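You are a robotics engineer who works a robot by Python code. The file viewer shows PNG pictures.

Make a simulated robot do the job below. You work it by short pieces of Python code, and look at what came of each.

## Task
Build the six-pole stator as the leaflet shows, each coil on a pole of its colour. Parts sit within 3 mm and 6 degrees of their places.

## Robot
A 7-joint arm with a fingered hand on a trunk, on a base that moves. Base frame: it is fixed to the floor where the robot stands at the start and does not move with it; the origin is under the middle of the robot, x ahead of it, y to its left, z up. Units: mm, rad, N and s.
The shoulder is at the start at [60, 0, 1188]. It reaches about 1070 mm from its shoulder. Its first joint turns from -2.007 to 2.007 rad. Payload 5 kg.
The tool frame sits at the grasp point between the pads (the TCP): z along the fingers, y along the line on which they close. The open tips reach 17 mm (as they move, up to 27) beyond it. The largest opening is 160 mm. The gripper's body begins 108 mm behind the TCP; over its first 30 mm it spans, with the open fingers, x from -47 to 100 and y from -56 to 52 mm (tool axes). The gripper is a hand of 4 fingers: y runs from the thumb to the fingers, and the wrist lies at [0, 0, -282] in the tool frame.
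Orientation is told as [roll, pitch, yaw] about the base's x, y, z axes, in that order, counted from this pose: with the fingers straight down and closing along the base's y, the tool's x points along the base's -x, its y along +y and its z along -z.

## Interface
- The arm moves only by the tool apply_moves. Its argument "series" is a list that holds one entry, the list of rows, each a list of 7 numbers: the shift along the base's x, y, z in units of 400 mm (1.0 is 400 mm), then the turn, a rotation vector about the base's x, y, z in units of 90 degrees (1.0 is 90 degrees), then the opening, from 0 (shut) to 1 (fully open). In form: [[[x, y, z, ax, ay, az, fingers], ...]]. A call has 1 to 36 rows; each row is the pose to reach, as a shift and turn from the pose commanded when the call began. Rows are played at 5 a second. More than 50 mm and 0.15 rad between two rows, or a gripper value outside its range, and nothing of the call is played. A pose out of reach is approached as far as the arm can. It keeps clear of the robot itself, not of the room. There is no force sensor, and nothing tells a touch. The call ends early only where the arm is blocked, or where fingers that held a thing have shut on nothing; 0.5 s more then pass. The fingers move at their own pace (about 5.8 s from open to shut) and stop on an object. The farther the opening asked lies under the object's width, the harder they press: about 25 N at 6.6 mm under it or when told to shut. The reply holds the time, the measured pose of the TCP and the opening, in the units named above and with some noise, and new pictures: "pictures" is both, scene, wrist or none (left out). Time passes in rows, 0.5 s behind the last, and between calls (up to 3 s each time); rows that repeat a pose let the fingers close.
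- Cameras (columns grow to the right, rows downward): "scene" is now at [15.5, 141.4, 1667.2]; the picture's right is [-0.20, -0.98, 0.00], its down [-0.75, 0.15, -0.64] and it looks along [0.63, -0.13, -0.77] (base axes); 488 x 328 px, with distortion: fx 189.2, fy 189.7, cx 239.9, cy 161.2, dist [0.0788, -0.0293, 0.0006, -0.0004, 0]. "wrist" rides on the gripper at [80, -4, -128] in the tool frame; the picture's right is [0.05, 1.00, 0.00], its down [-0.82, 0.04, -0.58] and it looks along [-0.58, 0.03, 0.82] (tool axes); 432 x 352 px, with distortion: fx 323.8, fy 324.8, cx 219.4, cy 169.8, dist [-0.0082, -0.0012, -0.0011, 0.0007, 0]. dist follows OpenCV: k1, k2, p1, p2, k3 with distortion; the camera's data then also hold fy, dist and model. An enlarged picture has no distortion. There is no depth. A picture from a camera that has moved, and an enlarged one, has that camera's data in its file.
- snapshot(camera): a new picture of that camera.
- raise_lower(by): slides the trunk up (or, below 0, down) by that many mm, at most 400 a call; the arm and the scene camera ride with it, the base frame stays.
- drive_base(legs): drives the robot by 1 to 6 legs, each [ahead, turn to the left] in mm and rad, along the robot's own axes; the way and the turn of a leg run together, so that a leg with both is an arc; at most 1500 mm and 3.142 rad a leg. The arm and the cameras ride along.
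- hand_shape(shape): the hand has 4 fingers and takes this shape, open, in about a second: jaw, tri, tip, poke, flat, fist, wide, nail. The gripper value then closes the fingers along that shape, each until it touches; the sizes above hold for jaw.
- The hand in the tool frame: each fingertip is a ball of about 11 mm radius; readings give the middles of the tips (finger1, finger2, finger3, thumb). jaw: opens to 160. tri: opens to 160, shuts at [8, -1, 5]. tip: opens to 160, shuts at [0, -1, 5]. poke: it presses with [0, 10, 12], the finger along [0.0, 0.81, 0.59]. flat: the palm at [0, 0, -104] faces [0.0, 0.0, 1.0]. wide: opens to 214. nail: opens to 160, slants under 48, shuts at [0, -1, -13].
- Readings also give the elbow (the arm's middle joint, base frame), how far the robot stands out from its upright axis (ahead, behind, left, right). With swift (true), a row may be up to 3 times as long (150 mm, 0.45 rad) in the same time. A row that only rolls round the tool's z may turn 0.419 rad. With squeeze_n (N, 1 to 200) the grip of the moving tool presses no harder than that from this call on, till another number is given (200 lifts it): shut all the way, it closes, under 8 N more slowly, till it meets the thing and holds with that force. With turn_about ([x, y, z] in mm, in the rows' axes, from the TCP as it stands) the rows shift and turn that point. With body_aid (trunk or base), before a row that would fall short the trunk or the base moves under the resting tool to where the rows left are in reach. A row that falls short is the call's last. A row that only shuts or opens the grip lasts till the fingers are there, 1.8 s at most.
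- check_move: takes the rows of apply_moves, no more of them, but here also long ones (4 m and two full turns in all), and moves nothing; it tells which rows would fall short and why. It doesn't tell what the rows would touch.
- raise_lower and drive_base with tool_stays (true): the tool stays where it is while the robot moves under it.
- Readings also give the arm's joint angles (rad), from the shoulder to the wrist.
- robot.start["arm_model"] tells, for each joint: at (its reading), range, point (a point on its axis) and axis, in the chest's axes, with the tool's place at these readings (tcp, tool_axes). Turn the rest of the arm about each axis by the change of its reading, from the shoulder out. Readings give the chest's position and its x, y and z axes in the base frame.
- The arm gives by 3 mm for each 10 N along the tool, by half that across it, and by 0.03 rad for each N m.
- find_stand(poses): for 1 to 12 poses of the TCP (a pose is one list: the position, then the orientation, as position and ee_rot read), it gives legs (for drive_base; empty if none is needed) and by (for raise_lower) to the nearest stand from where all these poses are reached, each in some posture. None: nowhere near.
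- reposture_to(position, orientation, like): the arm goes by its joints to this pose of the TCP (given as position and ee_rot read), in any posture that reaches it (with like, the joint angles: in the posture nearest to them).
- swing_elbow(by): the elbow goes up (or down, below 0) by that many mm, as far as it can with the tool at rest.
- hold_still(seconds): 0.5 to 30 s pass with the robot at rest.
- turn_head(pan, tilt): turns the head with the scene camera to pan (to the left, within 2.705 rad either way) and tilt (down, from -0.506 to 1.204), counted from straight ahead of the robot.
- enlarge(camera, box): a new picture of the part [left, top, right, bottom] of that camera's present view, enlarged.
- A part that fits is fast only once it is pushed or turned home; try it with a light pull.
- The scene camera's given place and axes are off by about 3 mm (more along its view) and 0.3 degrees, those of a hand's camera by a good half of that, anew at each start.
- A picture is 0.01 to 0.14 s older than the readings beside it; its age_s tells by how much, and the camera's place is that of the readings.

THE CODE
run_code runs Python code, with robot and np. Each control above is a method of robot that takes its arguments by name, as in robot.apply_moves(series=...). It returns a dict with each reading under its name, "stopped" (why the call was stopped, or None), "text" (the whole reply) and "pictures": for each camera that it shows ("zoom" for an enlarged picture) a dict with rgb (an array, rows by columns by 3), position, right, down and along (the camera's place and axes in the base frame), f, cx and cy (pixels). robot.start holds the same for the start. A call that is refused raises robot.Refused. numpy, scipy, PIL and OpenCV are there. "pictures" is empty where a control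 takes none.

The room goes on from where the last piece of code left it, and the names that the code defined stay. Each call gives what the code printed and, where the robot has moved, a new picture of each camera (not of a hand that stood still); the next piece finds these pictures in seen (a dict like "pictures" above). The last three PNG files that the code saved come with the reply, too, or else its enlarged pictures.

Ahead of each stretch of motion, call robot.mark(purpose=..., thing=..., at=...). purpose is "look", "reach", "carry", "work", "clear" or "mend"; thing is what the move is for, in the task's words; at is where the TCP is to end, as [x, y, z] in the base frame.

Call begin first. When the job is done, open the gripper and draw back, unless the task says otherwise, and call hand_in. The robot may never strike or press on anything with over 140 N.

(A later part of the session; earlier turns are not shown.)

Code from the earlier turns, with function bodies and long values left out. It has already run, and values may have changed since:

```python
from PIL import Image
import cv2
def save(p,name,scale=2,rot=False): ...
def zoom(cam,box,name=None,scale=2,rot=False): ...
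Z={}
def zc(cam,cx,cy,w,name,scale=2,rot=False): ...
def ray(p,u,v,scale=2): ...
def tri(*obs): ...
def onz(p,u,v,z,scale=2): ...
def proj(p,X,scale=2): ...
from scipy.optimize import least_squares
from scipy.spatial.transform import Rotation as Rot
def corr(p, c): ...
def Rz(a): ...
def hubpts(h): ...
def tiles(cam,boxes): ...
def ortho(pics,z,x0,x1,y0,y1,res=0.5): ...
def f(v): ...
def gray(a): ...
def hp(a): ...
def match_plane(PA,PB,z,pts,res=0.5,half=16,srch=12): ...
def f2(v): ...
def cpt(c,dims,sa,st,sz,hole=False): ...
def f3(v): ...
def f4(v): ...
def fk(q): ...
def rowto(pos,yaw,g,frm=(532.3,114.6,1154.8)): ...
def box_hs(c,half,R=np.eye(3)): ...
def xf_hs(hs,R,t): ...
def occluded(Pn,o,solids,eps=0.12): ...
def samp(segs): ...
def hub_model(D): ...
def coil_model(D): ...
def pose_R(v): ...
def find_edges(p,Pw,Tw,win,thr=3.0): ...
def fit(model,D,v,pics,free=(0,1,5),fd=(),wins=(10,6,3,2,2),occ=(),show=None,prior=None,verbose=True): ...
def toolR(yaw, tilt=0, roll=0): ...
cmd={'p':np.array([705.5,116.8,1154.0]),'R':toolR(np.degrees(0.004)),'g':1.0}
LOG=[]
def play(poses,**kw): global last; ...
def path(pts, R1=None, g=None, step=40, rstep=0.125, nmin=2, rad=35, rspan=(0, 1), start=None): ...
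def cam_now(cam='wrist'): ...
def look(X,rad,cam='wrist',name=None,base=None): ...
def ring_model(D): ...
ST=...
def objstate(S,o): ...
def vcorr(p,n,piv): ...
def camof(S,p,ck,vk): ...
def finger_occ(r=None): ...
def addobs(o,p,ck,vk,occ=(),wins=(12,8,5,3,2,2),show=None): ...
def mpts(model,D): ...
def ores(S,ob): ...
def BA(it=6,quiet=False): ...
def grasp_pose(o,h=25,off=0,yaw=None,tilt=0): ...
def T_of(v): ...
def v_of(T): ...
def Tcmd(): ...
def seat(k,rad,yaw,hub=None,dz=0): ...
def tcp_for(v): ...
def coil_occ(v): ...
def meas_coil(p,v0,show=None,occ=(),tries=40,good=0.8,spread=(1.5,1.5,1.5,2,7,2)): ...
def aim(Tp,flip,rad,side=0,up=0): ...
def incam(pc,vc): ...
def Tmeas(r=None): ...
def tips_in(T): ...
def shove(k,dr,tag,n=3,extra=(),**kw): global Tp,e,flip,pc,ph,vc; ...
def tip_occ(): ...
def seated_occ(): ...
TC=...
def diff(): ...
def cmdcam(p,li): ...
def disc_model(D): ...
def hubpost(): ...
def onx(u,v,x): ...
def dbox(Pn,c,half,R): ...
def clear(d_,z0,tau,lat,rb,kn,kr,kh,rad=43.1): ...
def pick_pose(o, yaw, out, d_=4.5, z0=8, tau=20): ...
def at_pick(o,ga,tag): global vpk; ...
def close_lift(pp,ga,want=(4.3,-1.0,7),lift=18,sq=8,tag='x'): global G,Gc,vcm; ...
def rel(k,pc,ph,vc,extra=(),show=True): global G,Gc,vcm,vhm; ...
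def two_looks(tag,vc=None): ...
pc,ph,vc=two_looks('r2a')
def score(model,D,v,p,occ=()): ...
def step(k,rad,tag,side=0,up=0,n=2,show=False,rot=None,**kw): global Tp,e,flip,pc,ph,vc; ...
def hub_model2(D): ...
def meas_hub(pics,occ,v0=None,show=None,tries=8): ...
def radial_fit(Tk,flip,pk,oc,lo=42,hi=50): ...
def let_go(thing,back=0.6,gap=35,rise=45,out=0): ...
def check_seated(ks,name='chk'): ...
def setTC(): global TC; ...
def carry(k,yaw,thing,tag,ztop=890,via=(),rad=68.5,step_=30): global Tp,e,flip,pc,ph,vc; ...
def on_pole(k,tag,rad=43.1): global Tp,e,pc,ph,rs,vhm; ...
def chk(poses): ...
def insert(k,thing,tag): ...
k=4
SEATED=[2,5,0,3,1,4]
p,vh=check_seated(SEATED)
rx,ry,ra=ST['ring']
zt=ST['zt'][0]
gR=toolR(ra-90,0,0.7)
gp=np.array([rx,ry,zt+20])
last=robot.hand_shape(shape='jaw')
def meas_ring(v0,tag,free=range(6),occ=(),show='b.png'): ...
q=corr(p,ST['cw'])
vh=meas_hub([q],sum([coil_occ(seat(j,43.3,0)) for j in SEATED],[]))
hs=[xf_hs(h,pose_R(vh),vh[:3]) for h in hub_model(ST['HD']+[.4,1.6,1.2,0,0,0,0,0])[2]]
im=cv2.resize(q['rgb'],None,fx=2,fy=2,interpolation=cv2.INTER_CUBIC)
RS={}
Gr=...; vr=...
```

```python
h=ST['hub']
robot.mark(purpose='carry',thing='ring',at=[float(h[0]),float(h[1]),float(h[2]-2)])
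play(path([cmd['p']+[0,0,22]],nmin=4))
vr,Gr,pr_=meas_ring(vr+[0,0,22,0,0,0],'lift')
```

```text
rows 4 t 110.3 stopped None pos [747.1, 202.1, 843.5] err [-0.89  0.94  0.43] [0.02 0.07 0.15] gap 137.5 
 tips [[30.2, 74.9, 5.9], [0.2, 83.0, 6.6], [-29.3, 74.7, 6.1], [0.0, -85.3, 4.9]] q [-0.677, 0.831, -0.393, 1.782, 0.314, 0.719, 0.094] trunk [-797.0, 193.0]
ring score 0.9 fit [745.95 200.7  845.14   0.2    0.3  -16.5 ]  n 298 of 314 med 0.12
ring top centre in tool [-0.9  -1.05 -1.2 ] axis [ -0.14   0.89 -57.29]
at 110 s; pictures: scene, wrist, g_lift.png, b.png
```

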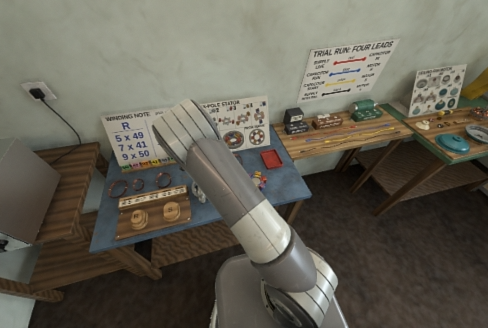

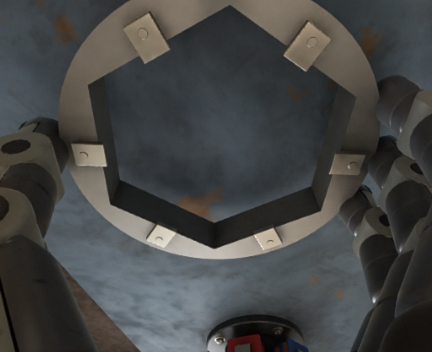

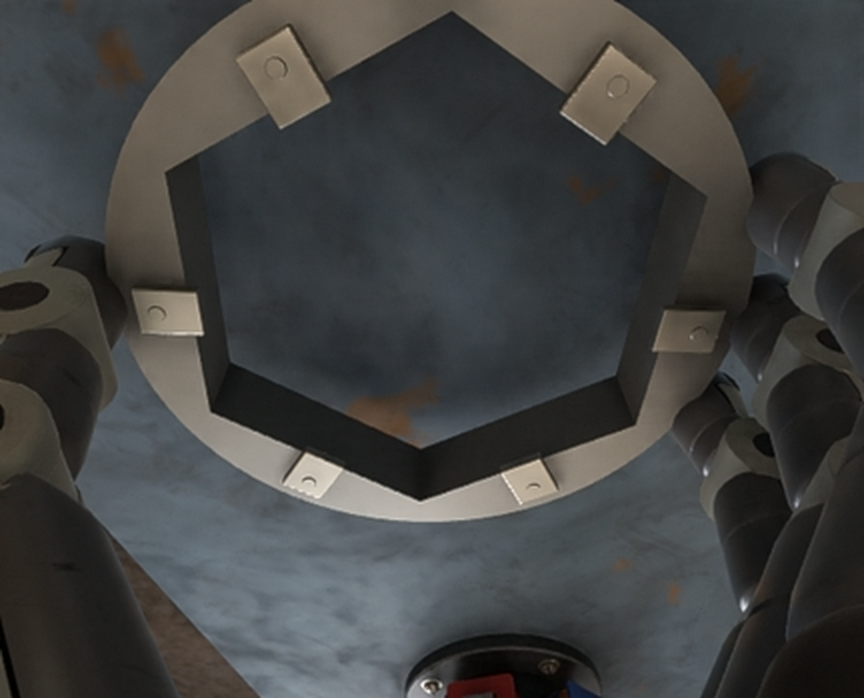

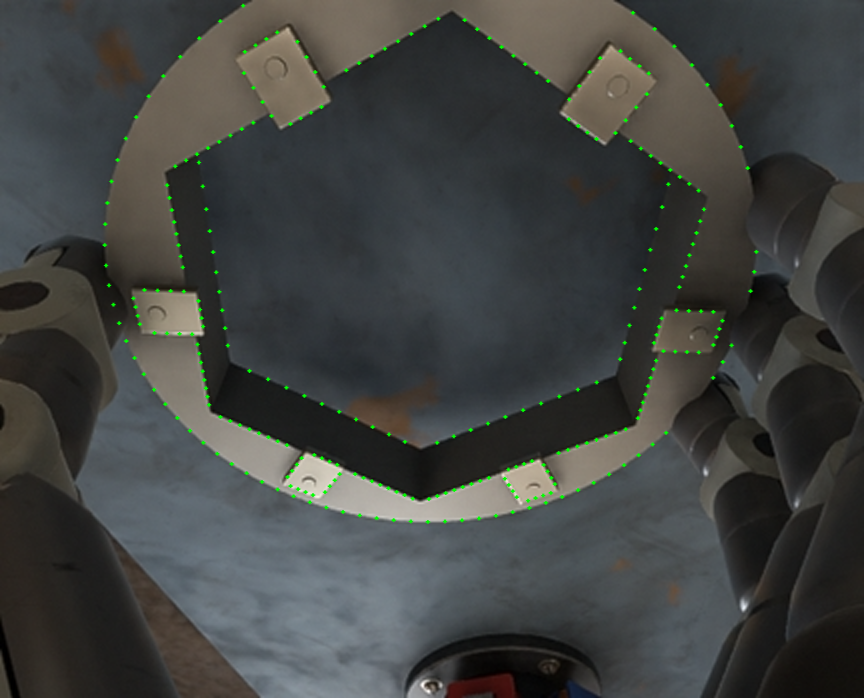

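```python
T=T_of([h[0],h[1],h[2]+22+11.5,0,0,h[3]])@np.linalg.inv(TC@Gr);tp,tR=T[:3,3],T[:3,:3];p0=cmd['p']
play(path([[p0[0],p0[1],903],[tp[0],tp[1],903],tp],tR,0.0,step=32,rspan=(0.1,0.85),rad=45))
def ring_rel(tag,show=True):
    global vr,Gr,pr_,vhm,er,Th,ph
    b=cam_now();q=corr(b,ST['cw']);Tc=np.eye(4);Tc[:3,:3]=np.stack([q['right'],q['down'],q['along']],1);Tc[:3,3]=q['position']
    co=seated_occ()
    vr,Gr,pr_=meas_ring(v_of(Tc@Gr),tag,occ=co)
    ro=[xf_hs(s_,pose_R(vr),vr[:3]) for s_ in ring_model(ST['RD'])[2]]
    ph=look(ST['hub'][:3],52,name='h_'+tag,base=b)
    vhm=meas_hub([corr(ph,ST['cw'])],co+ro,show='a.png');Th=T_of(vhm)
    er=v_of(np.linalg.inv(Th)@T_of(vr));bot=(np.linalg.inv(Th)@T_of(vr)@[0,0,-22,1])[:3]
    print('>> ring in hub frame',er,'bottom',bot)
ring_rel('a')
```

```text
rows 15 t 114.0 stopped stopped in row 15: the held thing left the tool; the commanded pose is now the measured one pos [724.2, -55.2, 884.6] err [ 0.25  0.94 -0.12] [ 0.14 -0.03 -0.06] gap 120.2 
 tips [[30.1, 69.1, 7.9], [-0.5, 74.2, 6.9], [-29.6, 67.2, 6.4], [0.8, -72.7, 5.1]] q [-0.269, 0.661, -0.459, 1.99, 0.326, 0.682, -0.248] trunk [-797.0, 193.0]
clock: 114.0
position: [724.2, -55.2, 884.6]
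ee_rot: [0.015, 0.0, -2.025]
finger_gap: 120.2
shape: jaw
fingertips: [[30.1, 69.1, 7.9], [-0.5, 74.2, 6.9], [-29.6, 67.2, 6.4], [0.8, -72.7, 5.1]]
joint angles: [-0.269, 0.661, -0.459, 1.99, 0.326, 0.682, -0.248]
elbow: [494.5, 53.3, 1473.8]
joints allow a turn about the tool's z of: [4.363, -3.84]
trunk travel left (down, up): [-797.0, 193.0]
robot x, y, heading: [174.6, 1.2, 0.003]
stands out: [651.0, 302.0, 345.0, 345.0]
chest position: [174.0, 0.9, 1187.8]
chest axes: [[1.0, 0.003, 0.0001], [-0.003, 1.0, -0.0001], [-0.0001, 0.0001, 1.0]]
head pan, tilt: [-0.201, 0.873]
stopped in row 15: the held thing left the tool; the commanded pose is now the measured one
ring score 0.19 fit [720.91 -56.3  884.24  -0.23  -0.69 -26.07]  n 108 of 299 med 0.45
ring top centre in tool [-2.89 -2.1   0.05] axis [  0.13   0.06 -57.3 ]
hub score 0.89 fit [721.32 -55.61 852.34   0.     0.   -25.75]  n 197 of 199 med 0.07
>> ring in hub frame [-0.07 -0.8  31.9  -0.23 -0.69 -0.32] bottom [ 0.19 -0.89  9.9 ]
at 116 s; pictures: scene, wrist, b.png, h_a.png, a.png
```

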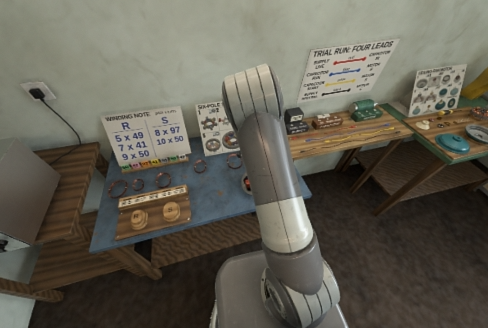

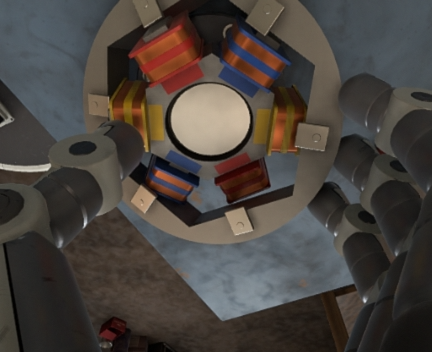

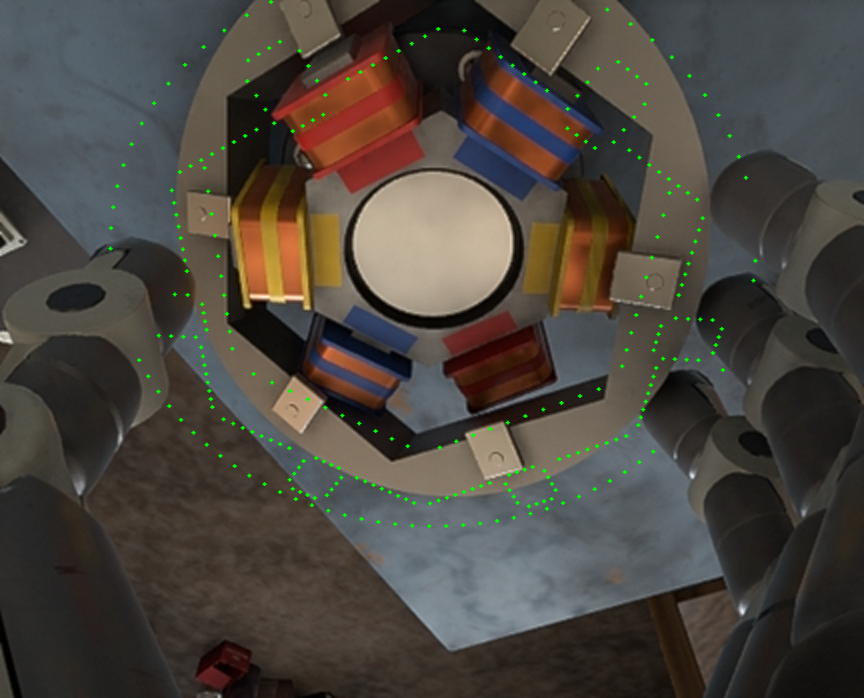

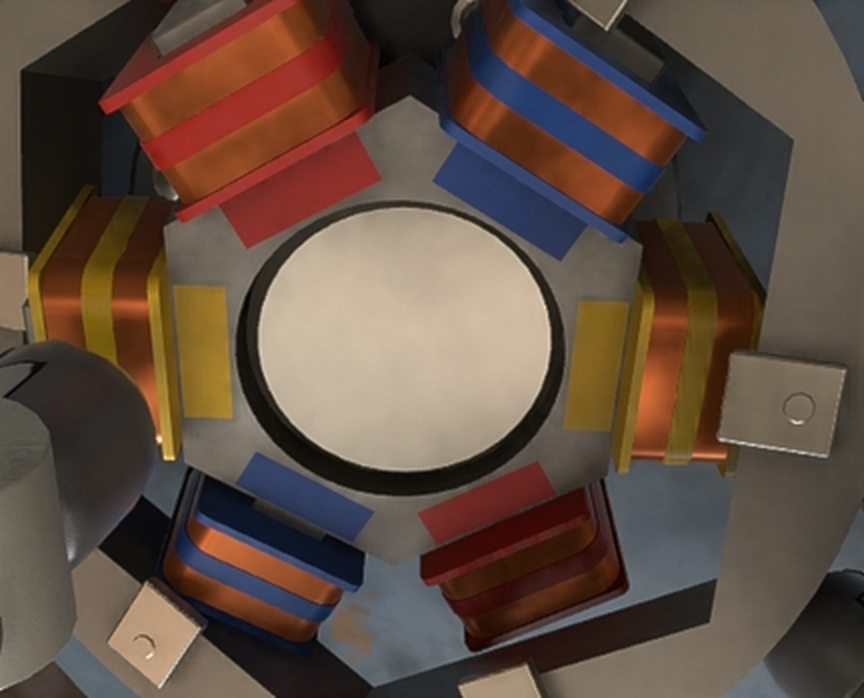

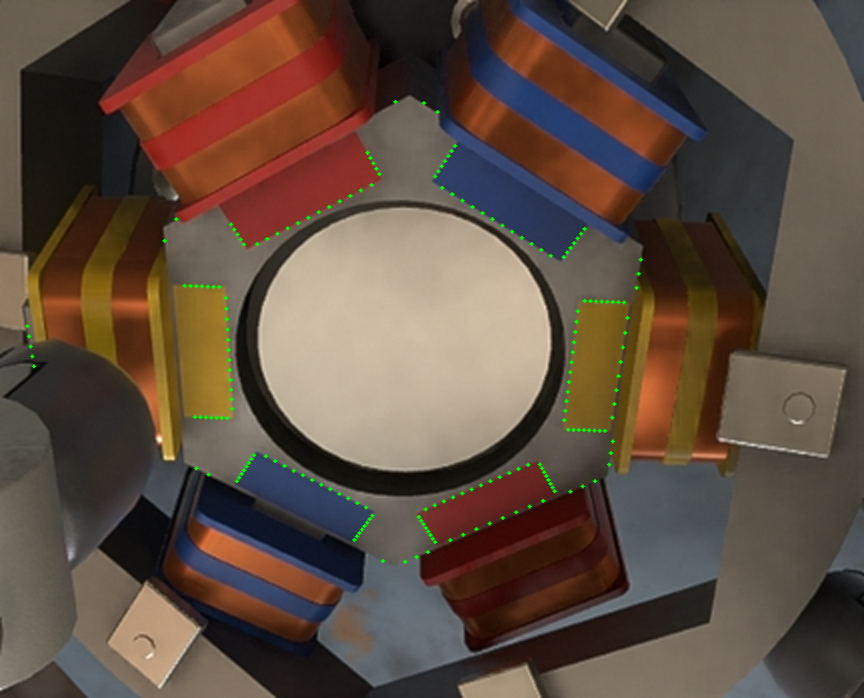

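```python
cmd['p']=np.array(last['position'])*0.5+cmd['p']*0.5
q=corr(Z['g_a'],ST['cw'])
uvs=[(228,96),(229,322),(393,461),(607,401),(653,135)]
Rc_=ST['RD'][1]/np.cos(np.pi/6)
angs=[np.degrees(np.arctan2(*(onz(q,*uv,862)[:2]-vhm[:2])[::-1])) for uv in uvs];print(np.array(angs))
ks=[np.round((a+26-30)/60)*60+30 for a in angs]
s=least_squares(lambda v:np.concatenate([proj(q,v[:3]+pose_R(v)@Rz(a)@[Rc_,0,0])[0]-uv for a,uv in zip(ks,uvs)]),[722,-56,862,0,0,-26]);print(s.x,s.fun)
pn=look(vhm[:3]+[0,0,8],82,name='g_b')
vr=fit(ring_model,ST['RD'],s.x,[corr(pn,ST['cw'])],free=range(6),wins=(4,3,2,2),occ=finger_occ()+seated_occ(),show='b.png')
def ring_report():
    Tr=np.linalg.inv(T_of(vhm))@T_of(vr);print('ring in hub',v_of(Tr))
    for j in range(6):
        Tj=T_of([0,0,0,0,0,-60*j])@Tr@T_of([0,0,0,0,0,60*j])
        print(j,'flat top',(Tj@[56.44,0,0,1])[:3],'flat bottom',(Tj@[56.44,0,-22,1])[:3],'tab tip',(Tj@[53.3,0,0,1])[:3])
ring_report()
print(tips_in(T_of(vhm)))
look(vhm[:3],100,'scene','s_ring')
```

```text
[ 112.3   172.14 -123.64  -63.16   12.27]
[718.37 -47.31 857.48 -17.29 -20.63 -25.35] [-0.18 -0.22  0.83  1.09  0.    0.46 -2.18 -0.73  1.45 -0.34]
fit [716.97 -47.14 857.94 -17.71 -19.96 -25.73]  n 255 of 304 med 0.14
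ring in hub [ -7.6    5.74   5.6  -17.71 -19.96   0.02]
0 flat top [45.48  8.73 24.56] flat bottom [52.87  2.18  4.9 ] tab tip [42.53  8.57 23.5 ]
1 flat top [57.37  8.28  0.51] flat bottom [ 55.38  -1.4  -19.15] tab tip [54.24  8.34  0.79]
2 flat top [ 59.79   1.92 -18.45] flat bottom [ 50.42  -1.2  -38.11] tab tip [ 56.96   2.02 -17.11]
3 flat top [ 60.67  -2.74 -13.36] flat bottom [ 53.28   3.82 -33.02] tab tip [ 57.72  -2.9  -12.3 ]
4 flat top [ 55.03 -10.62  10.69] flat bottom [57.01 -0.94 -8.97] tab tip [ 51.9  -10.55  10.41]
5 flat top [42.26 -5.5  29.65] flat bottom [51.64 -2.38  9.99] tab tip [39.42 -5.4  28.31]
[[ 71.77  31.39  25.4 ]
 [ 76.7    0.76  26.47]
 [ 69.56 -28.3   26.87]
 [-70.2    2.77  26.07]]
at 119 s; pictures: g_b.png, b.png, s_ring.png
```

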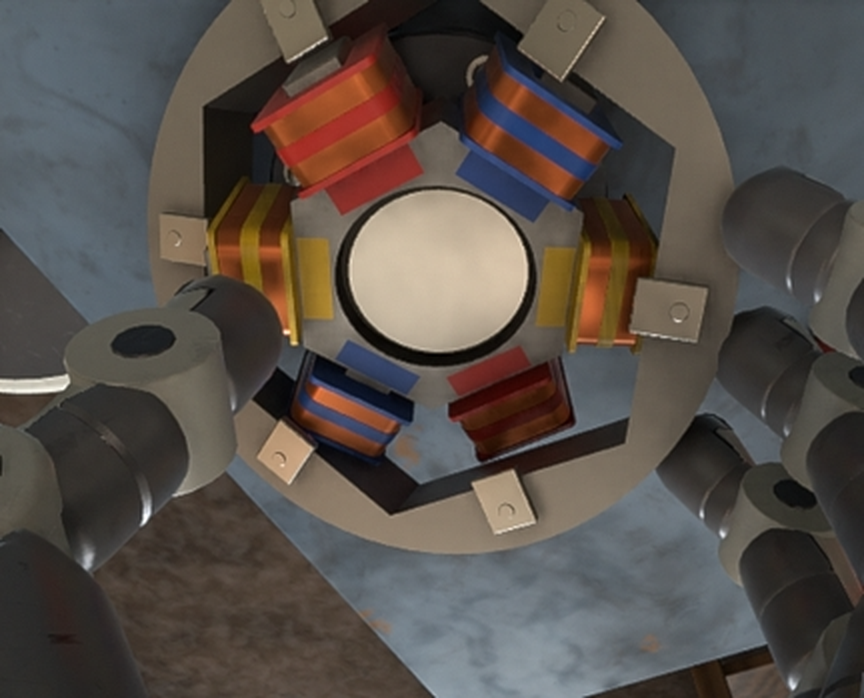

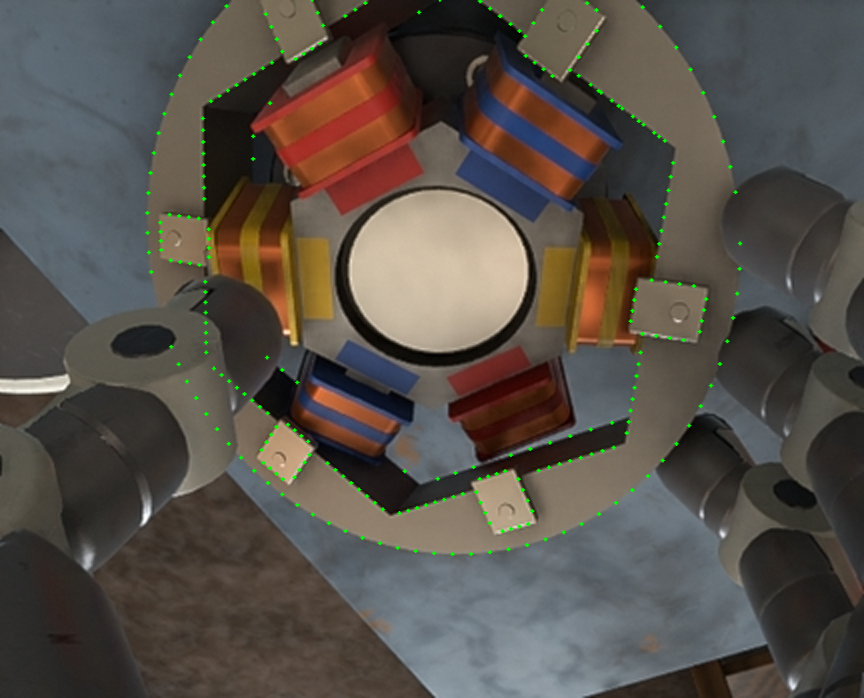

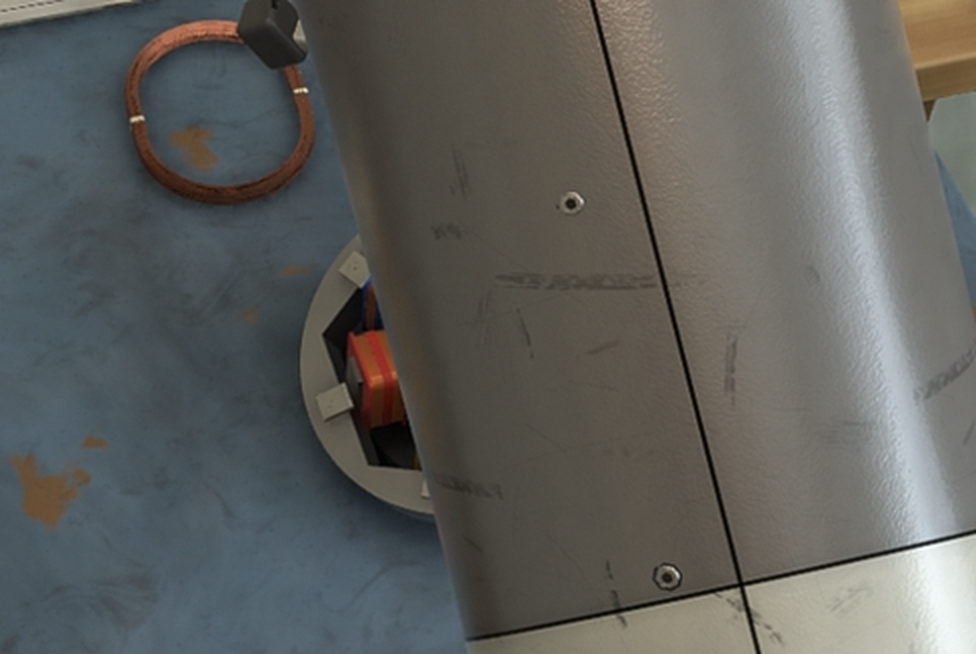

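```python
robot.mark(purpose='mend',thing='ring',at=[float(x) for x in vr[:3]])
play([(cmd['p'],cmd['R'],1.0)],squeeze_n=8)
def ring_now(tag,v0=None):
    global vr,vhm,Gr,er,ph
    v0=vr if v0 is None else v0
    pn=look(v0[:3],82,name='g_'+tag);q=corr(pn,ST['cw']);oc=finger_occ()+seated_occ();rng=np.random.default_rng(0);best=(-1,None)
    for i in range(30):
        v=np.array(v0,float)+(rng.normal(size=6)*[1.5,1.5,2,2,2,1] if i else 0)
        v=fit(ring_model,ST['RD'],v,[q],free=range(6),wins=(10,6,4,3,2),occ=oc,verbose=False);sc=score(ring_model,ST['RD'],v,q,oc)
        if sc>best[0]: best=(sc,v)
        if sc>0.68:break
    print('ring score',round(best[0],2),end=' ')
    vr=fit(ring_model,ST['RD'],best[1],[q],free=range(6),wins=(2,1.5),occ=oc,show='b.png');Gr=incam(pn,vr);Tt=TC@Gr
    print('ring top centre in tool',Tt[:3,3],'axis',Tt[:3,2]*57.3)
    ro=[xf_hs(s_,pose_R(vr),vr[:3]) for s_ in ring_model(ST['RD'])[2]]
    ph=look(ST['hub'][:3],60,name='h_'+tag)
    vhm=meas_hub([corr(ph,ST['cw'])],oc+ro,v0=vhm);ST['hub'][3]=vhm[5]
    er=v_of(np.linalg.inv(T_of(vhm))@T_of(vr));print('>> ring in hub',er)
ring_now('c');ring_report()
```

```text
rows 1 t 119.6 stopped None pos [724.3, -55.0, 884.6] err [ 0.22  0.67 -0.06] [0.01 0.22 0.06] gap 159.6 
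 tips [[30.5, 90.5, 7.4], [-0.1, 90.1, 6.4], [-30.0, 88.5, 7.2], [-0.6, -91.8, 4.9]] q [-0.269, 0.661, -0.459, 1.99, 0.325, 0.682, -0.246] trunk [-797.0, 193.0]
ring score 0.91 fit [717.84 -47.08 857.62 -17.64 -19.87 -25.76]  n 272 of 309 med 0.13
ring top centre in tool [ 3.73 -9.52 27.14] axis [ 16.93 -18.54 -51.51]
hub score 0.74 fit [721.54 -55.24 852.56   0.     0.   -25.82]  n 215 of 215 med 0.08
>> ring in hub [ -6.89   5.73   5.06 -17.64 -19.87   0.06]
ring in hub [ -6.89   5.73   5.06 -17.64 -19.87   0.06]
0 flat top [46.21  8.75 23.94] flat bottom [53.58  2.23  4.26] tab tip [43.26  8.58 22.89]
1 flat top [57.72  7.72 -0.02] flat bottom [ 55.75  -1.92 -19.69] tab tip [54.59  7.78  0.27]
2 flat top [ 59.48   1.37 -18.89] flat bottom [ 50.15  -1.74 -38.57] tab tip [ 56.64   1.47 -17.56]
3 flat top [ 59.99  -2.71 -13.82] flat bottom [ 52.63   3.81 -33.49] tab tip [ 57.04  -2.88 -12.77]
4 flat top [54.68 -9.94 10.14] flat bottom [56.65 -0.3  -9.54] tab tip [51.55 -9.88  9.85]
5 flat top [42.67 -4.83 29.02] flat bottom [52.   -1.71  9.34] tab tip [39.83 -4.73 27.68]
at 120 s; pictures: scene, wrist, g_c.png, b.png, h_c.png
```

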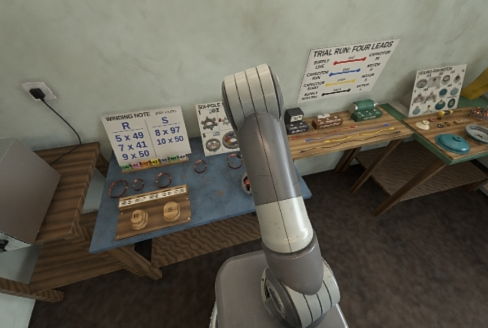

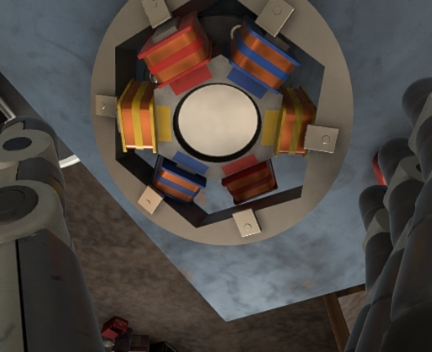

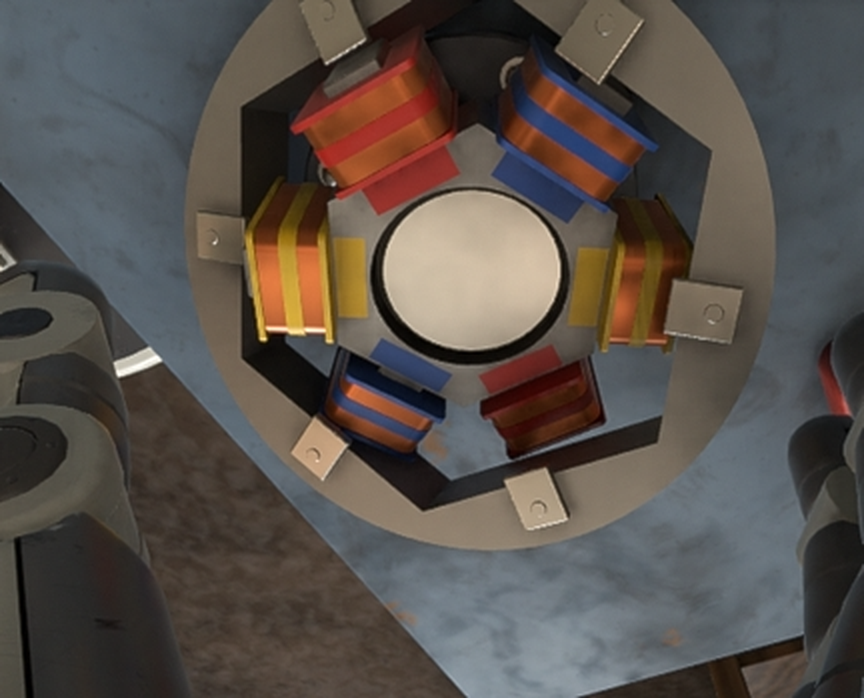

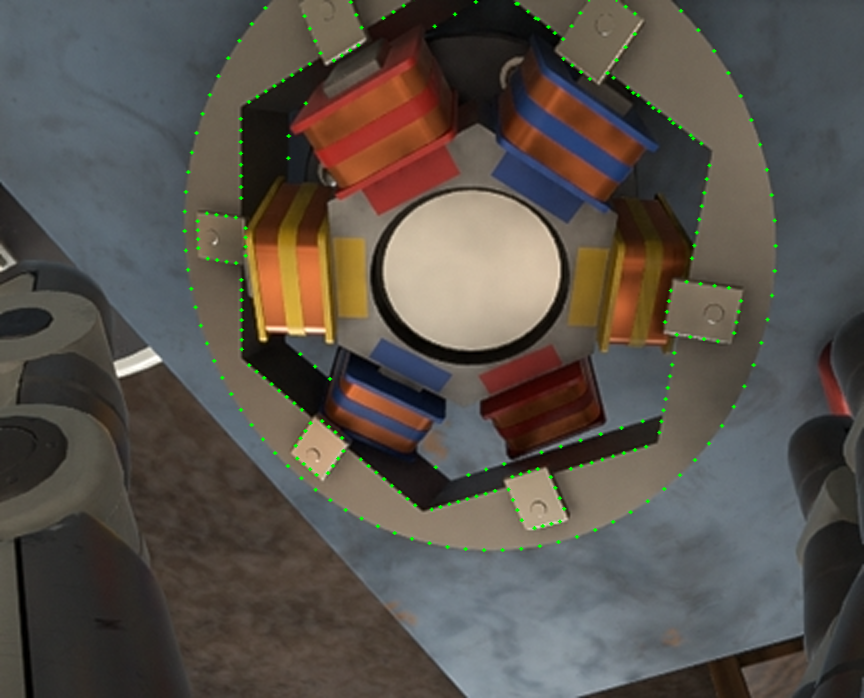

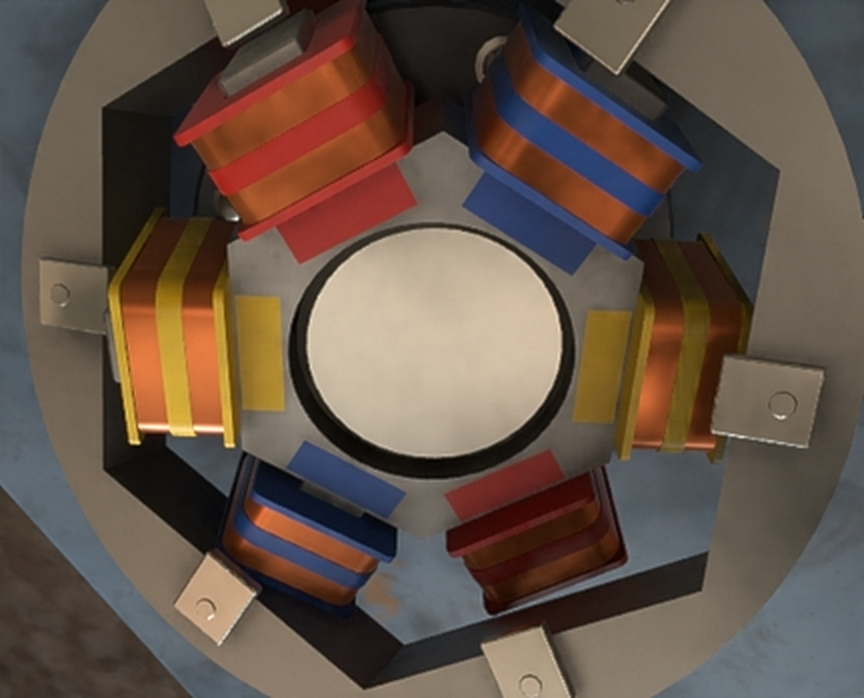

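```python
def coils_now(name='a.png'):
    global RAD
    hs=[xf_hs(h,pose_R(vhm),vhm[:3]) for h in hub_model(ST['HD']+[.4,1.6,1.2,0,0,0,0,0])[2]]+[xf_hs(s_,pose_R(vr),vr[:3]) for s_ in ring_model(ST['RD'])[2]]
    b=cam_now();ims=[];RAD={}
    for j in range(6):
        Tk=T_of(vhm)@T_of([0,0,-ST['HD'][2]/2-0.3,0,0,60*j]);oc=hs+sum([coil_occ(seat(i,43.3,0)) for i in range(6) if i!=j],[])
        r_,sc=radial_fit(Tk,False,corr(ph,ST['cw']),oc,42.3,47.5);RAD[j]=r_;print(j,'radial %.2f score %.2f'%(r_,sc))
        v=v_of(Tk@T_of([r_,0,0,0,0,0]));q=corr(look(v[:3]+[0,0,12],26,base=b),ST['cw']);im=q['rgb'].copy()
        Pm,Tm,sol=coil_model(ST['CD']);Pw=Pm@pose_R(v).T+v[:3]
        for u_ in proj(q,Pw[~occluded(Pw,q['position'],oc+[xf_hs(h,pose_R(v),v[:3]) for h in sol])],1): cv2.circle(im,(int(round(u_[0])),int(round(u_[1]))),1,(0,255,0),-1)
        ims.append(cv2.resize(im,(432,350)))
    Image.fromarray(np.vstack([np.hstack(ims[:3]),np.hstack(ims[3:])])).save(name)
coils_now()
# clearance of the ring against poles and coils, in the hub's frame
pts=[]
for t in np.linspace(-32,32,65):
    for z in np.linspace(-22,0,23): pts.append([56.44,t,z])
    for x in (58,60,63,66): pts+=[[x,t,-22],[x,t,0]]
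for t in np.linspace(-6,6,13):
    for x in (53.3,54.3,55.3,58): pts+=[[x,t,0],[x,t,2.5]]
RP=np.vstack([np.array(pts)@Rz(60*j).T for j in range(6)])
def ring_clear(T):
    W_=RP@T[:3,:3].T+T[:3,3]
    return np.array([[dbox(W_,Rz(60*j)@[45,0,-10.75],np.array([10.95,7,11]),Rz(60*j)).min(),dbox(W_,Rz(60*j)@[RAD[j],0,-11.05],np.array([9.05,15,19]),Rz(60*j)).min()] for j in range(6)])
T0=T_of(er);print(ring_clear(T0).T)
```

```text
0 radial 42.95 score 0.65
1 radial 43.35 score 0.60
2 radial 44.25 score 0.74
3 radial 43.05 score 0.67
4 radial 45.10 score 0.67
5 radial 43.00 score 0.65
[[ 2.42 -0.29  0.53  0.68 -0.26  8.27]
 [-0.25  2.06  0.4   1.11 -0.29  0.27]]
at 120 s; pictures: a.png
```

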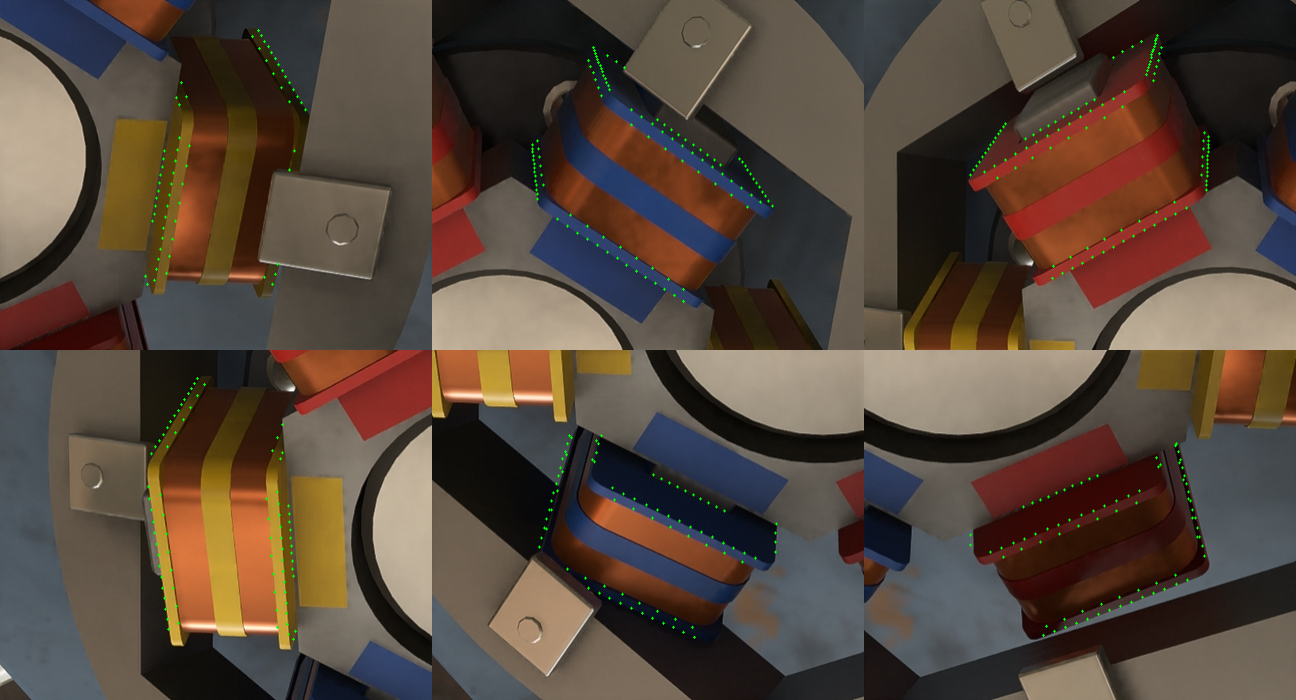

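```python
from scipy.optimize import minimize
RPs=[np.array([p_ for p_ in pts if abs(p_[1])<=27]) @Rz(60*j).T for j in range(6)]
def ring_clear(T):
    o=[]
    for j in range(6):
        W_=RPs[j]@T[:3,:3].T+T[:3,3];R=Rz(60*j)
        o.append([dbox(W_,R@[45,0,-10.75],np.array([10.95,7,11]),R).min(),dbox(W_,R@[RAD[j],0,-11.05],np.array([9.05,15,19]),R).min()])
    return np.array(o)
rv0=Rot.from_matrix(T0[:3,:3]).as_rotvec();c0=(T0@[0,0,-11,1])[:3]
def Tfrom(fr,c):
    T=np.eye(4);T[:3,:3]=Rot.from_rotvec(rv0*fr).as_matrix();T[:3,3]=c+T[:3,:3]@[0,0,11];return T
print(c0,np.degrees(np.linalg.norm(rv0)))
PATH=[];c=c0.copy()
for fr in np.linspace(1,0,11)[1:]:
    zz=c0[2]+(15-c0[2])*(1-fr)
    def cost(x):
        cl=ring_clear(Tfrom(fr,x)).ravel();return np.log(np.exp(-3*cl).sum())/3+0.03*(x[2]-zz)**2
    s=minimize(cost,np.r_[c[:2],zz],method='Nelder-Mead',options=dict(xatol=0.05,fatol=0.01,initial_simplex=np.r_[c[:2],zz]+np.vstack([np.zeros(3),np.eye(3)])));c=s.x
    PATH.append((fr,c.copy()));print(round(fr,2),c,'clear',round(ring_clear(Tfrom(fr,c)).min(),2))
```

```text
[-3.21  2.47 -4.78] 26.57086773556276
0.9 [-3.58  2.82 -2.27] clear -0.16
0.8 [-3.86  2.97 -0.31] clear -0.02
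0.7 [-4.15  3.02  1.92] clear 0.14
0.6 [-4.08  3.07  3.83] clear 0.17
0.5 [-3.7   2.67  5.52] clear 0.34
0.4 [-3.33  2.37  7.43] clear 0.41
0.3 [-2.93  2.05  9.26] clear 0.46
0.2 [-2.84  1.68 14.9 ] clear 2.18
0.1 [-1.48  0.08 16.91] clear 3.04
0.0 [-1.03 -0.33 15.65] clear 3.09
at 120 s; pictures: none, as the robot has not moved
```

```python
Tr=T_of(vr);Gd=np.eye(4);Gd[:3,:3]=toolR(-90,0,0.7).T;Gd[:3,3]=[-0.5,-0.6,-6.0]
Tg=Tr@np.linalg.inv(Gd)
Tnow=Tr@np.linalg.inv(TC@Gr);off=cmd['p']-Tnow[:3,3];gp=Tg[:3,3]+off;gR=Tg[:3,:3]
mid=gp-gR[:,2]*16
ps=path([mid,gp],gR,1.0,nmin=8,rspan=(0,0.65),rad=8)
tips=np.array([[30,90,6.5],[0,90.3,6.5],[-30,90,6.5],[0,-91.8,4.3]]);ra_=np.array([10.8,10.8,10.8,12.5])
ok=True
for p_,R_,_ in ps:
    W_=tips@R_.T+p_-off;L=(W_-Tr[:3,3])@Tr[:3,:3];dr=np.hypot(L[:,0],L[:,1])-74;dzz=np.maximum(L[:,2],0)
    cl=np.hypot(np.maximum(dr,0),dzz)-ra_;print(cl,'table',round((W_[:,2]-ra_).min()-zt,1));ok&=cl.min()>2 and (W_[:,2]-ra_).min()-zt>1.5
if ok and chk([(mid,gR),(gp,gR)]):
    play(ps);ring_now('d')
```

```text
[19.53 15.76 19.57 30.48] table 62.4
[18.32 14.7  18.91 24.8 ] table 55.2
[16.47 12.88 17.45 17.32] table 45.3
[14.07 10.21 14.92  9.92] table 33.7
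[11.93  7.54 12.11  4.77] table 21.1
[10.9   6.24 10.63  4.58] table 12.6
[10.87  6.18 10.56  4.63] table 8.3
[10.91  6.23 10.6   4.59] table 5.2
[10.93  6.25 10.62  4.57] table 3.7
every row is in reach
fingertips at the last pose, as now bent (base frame): [[813.0, -61.0, 868.0], [798.0, -86.0, 878.0], [784.0, -111.0, 885.0], [640.0, -20.0, 816.0]]
rows 9 t 121.9 stopped None pos [719.1, -50.7, 852.6] err [-0.16 -0.05  0.48] [0.31 0.02 0.2 ] gap 158.9 
 tips [[30.5, 90.5, 7.4], [-0.1, 90.1, 6.4], [-30.0, 90.2, 5.7], [0.3, -92.3, 4.4]] q [-0.813, 0.878, -0.763, 2.131, 0.34, 0.286, 0.265] trunk [-797.0, 193.0]
ring score 0.88 fit [717.52 -47.75 858.   -17.73 -19.91 -25.62]  n 298 of 307 med 0.14
ring top centre in tool [-0.24 -0.92 -5.98] axis [  0.32   0.45 -57.3 ]
hub score 0.75 fit [721.2  -55.86 853.     0.     0.   -25.71]  n 174 of 176 med 0.08
>> ring in hub [ -6.83   5.71   5.01 -17.73 -19.91   0.09]
at 122 s; pictures: scene, wrist, g_d.png, b.png, h_d.png
```

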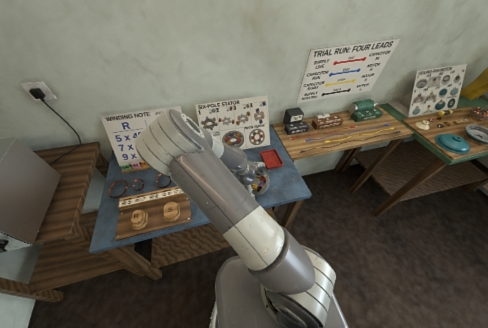

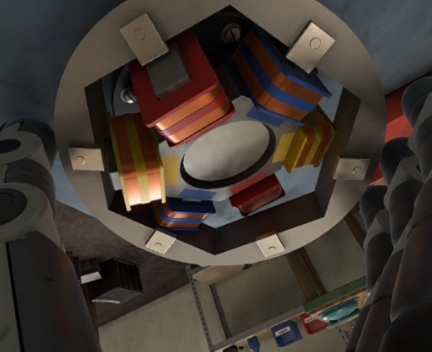

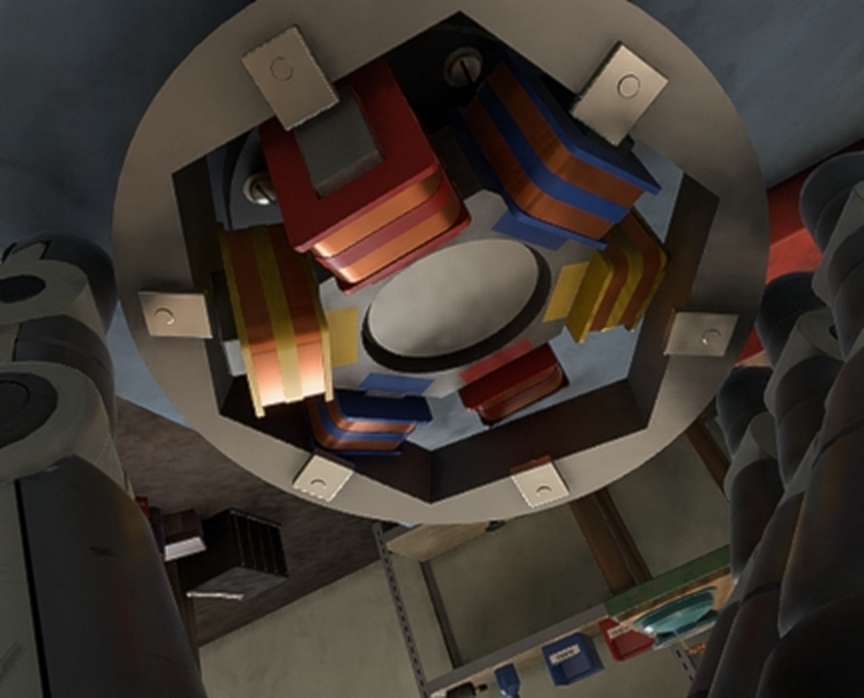

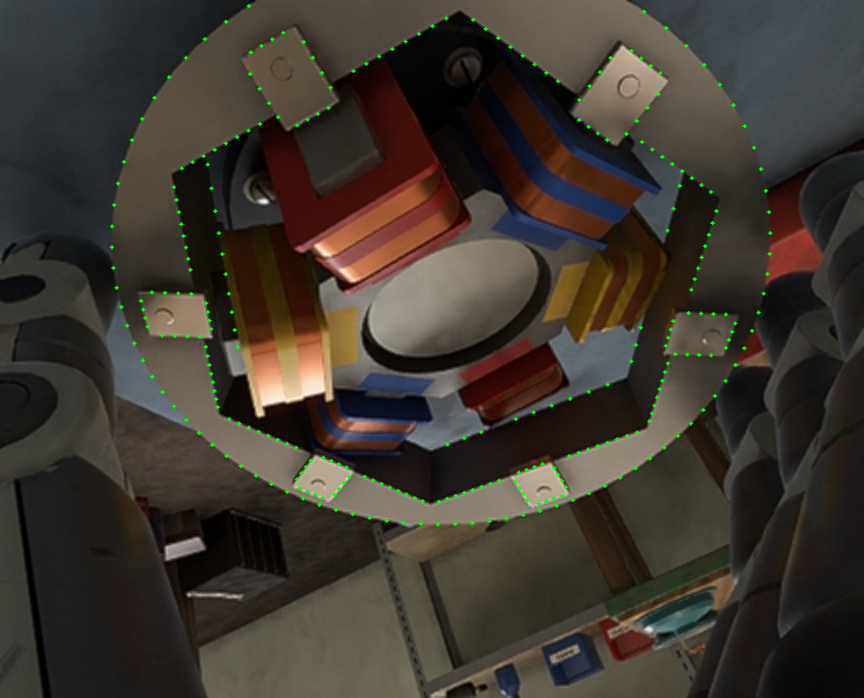

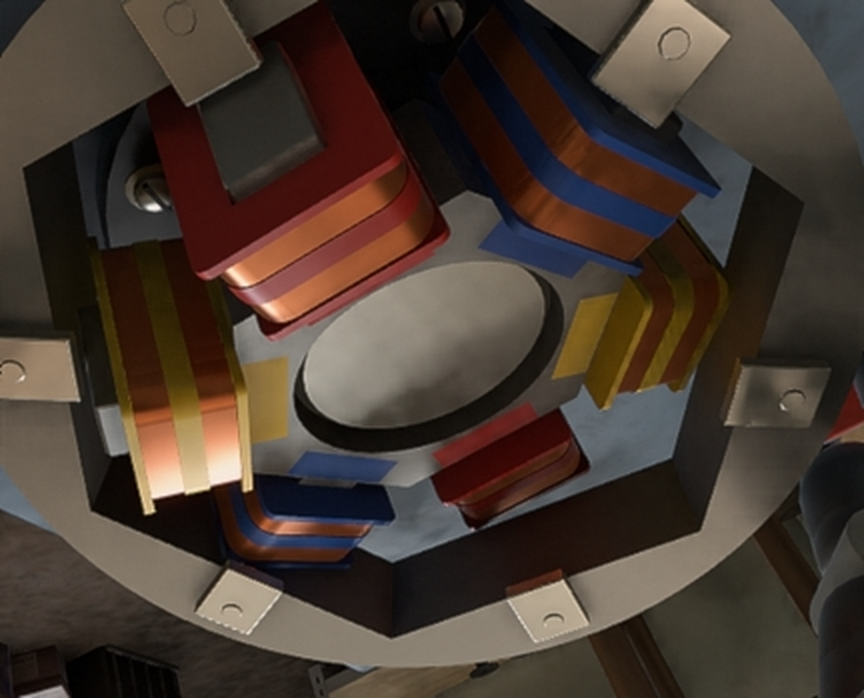

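```python
def ring_go(Ts,pre=(),**kw):
    Gx=np.linalg.inv(Tcmd())@T_of(vr);out=list(pre)
    for T in Ts:
        M=T_of(vhm)@T@np.linalg.inv(Gx);out.append((M[:3,3],M[:3,:3],0.0))
    r=play(out,**kw);return v_of(T_of(vhm)@Ts[-1])
v1=ring_go([Tfrom(0.96,c0+(PATH[0][1]-c0)*0.4)]+[Tfrom(*PATH[i]) for i in range(3)],pre=[(cmd['p'],cmd['R'],0.0)],squeeze_n=8)
ring_now('e',v1);print('planned',v_of(Tfrom(*PATH[2])))
```

```text
rows 5 t 124.9 stopped None pos [720.5, -50.2, 857.8] err [ 1.67  0.01 -1.24] [-0.1  -0.21  0.08] gap 136.4 
 tips [[29.6, 75.8, 6.6], [-0.1, 82.1, 7.1], [-30.0, 73.7, 6.5], [0.5, -85.2, 3.6]] q [-0.641, 0.773, -0.654, 2.11, 0.316, 0.347, 0.141] trunk [-797.0, 193.0]
ring score 0.87 fit [717.96 -47.43 856.74 -16.28 -17.59 -26.73]  n 278 of 296 med 0.17
ring top centre in tool [ 1.06 -2.13 -0.76] axis [  4.22  -2.59 -57.09]
hub score 0.73 fit [721.18 -54.99 851.49   0.     0.   -26.35]  n 178 of 178 med 0.08
>> ring in hub [ -6.23   5.34   5.25 -16.28 -17.59  -0.38]
planned [ -6.77   5.34  12.34 -12.35 -13.91   0.04]
at 125 s; pictures: scene, wrist, g_e.png, b.png, h_e.png
```

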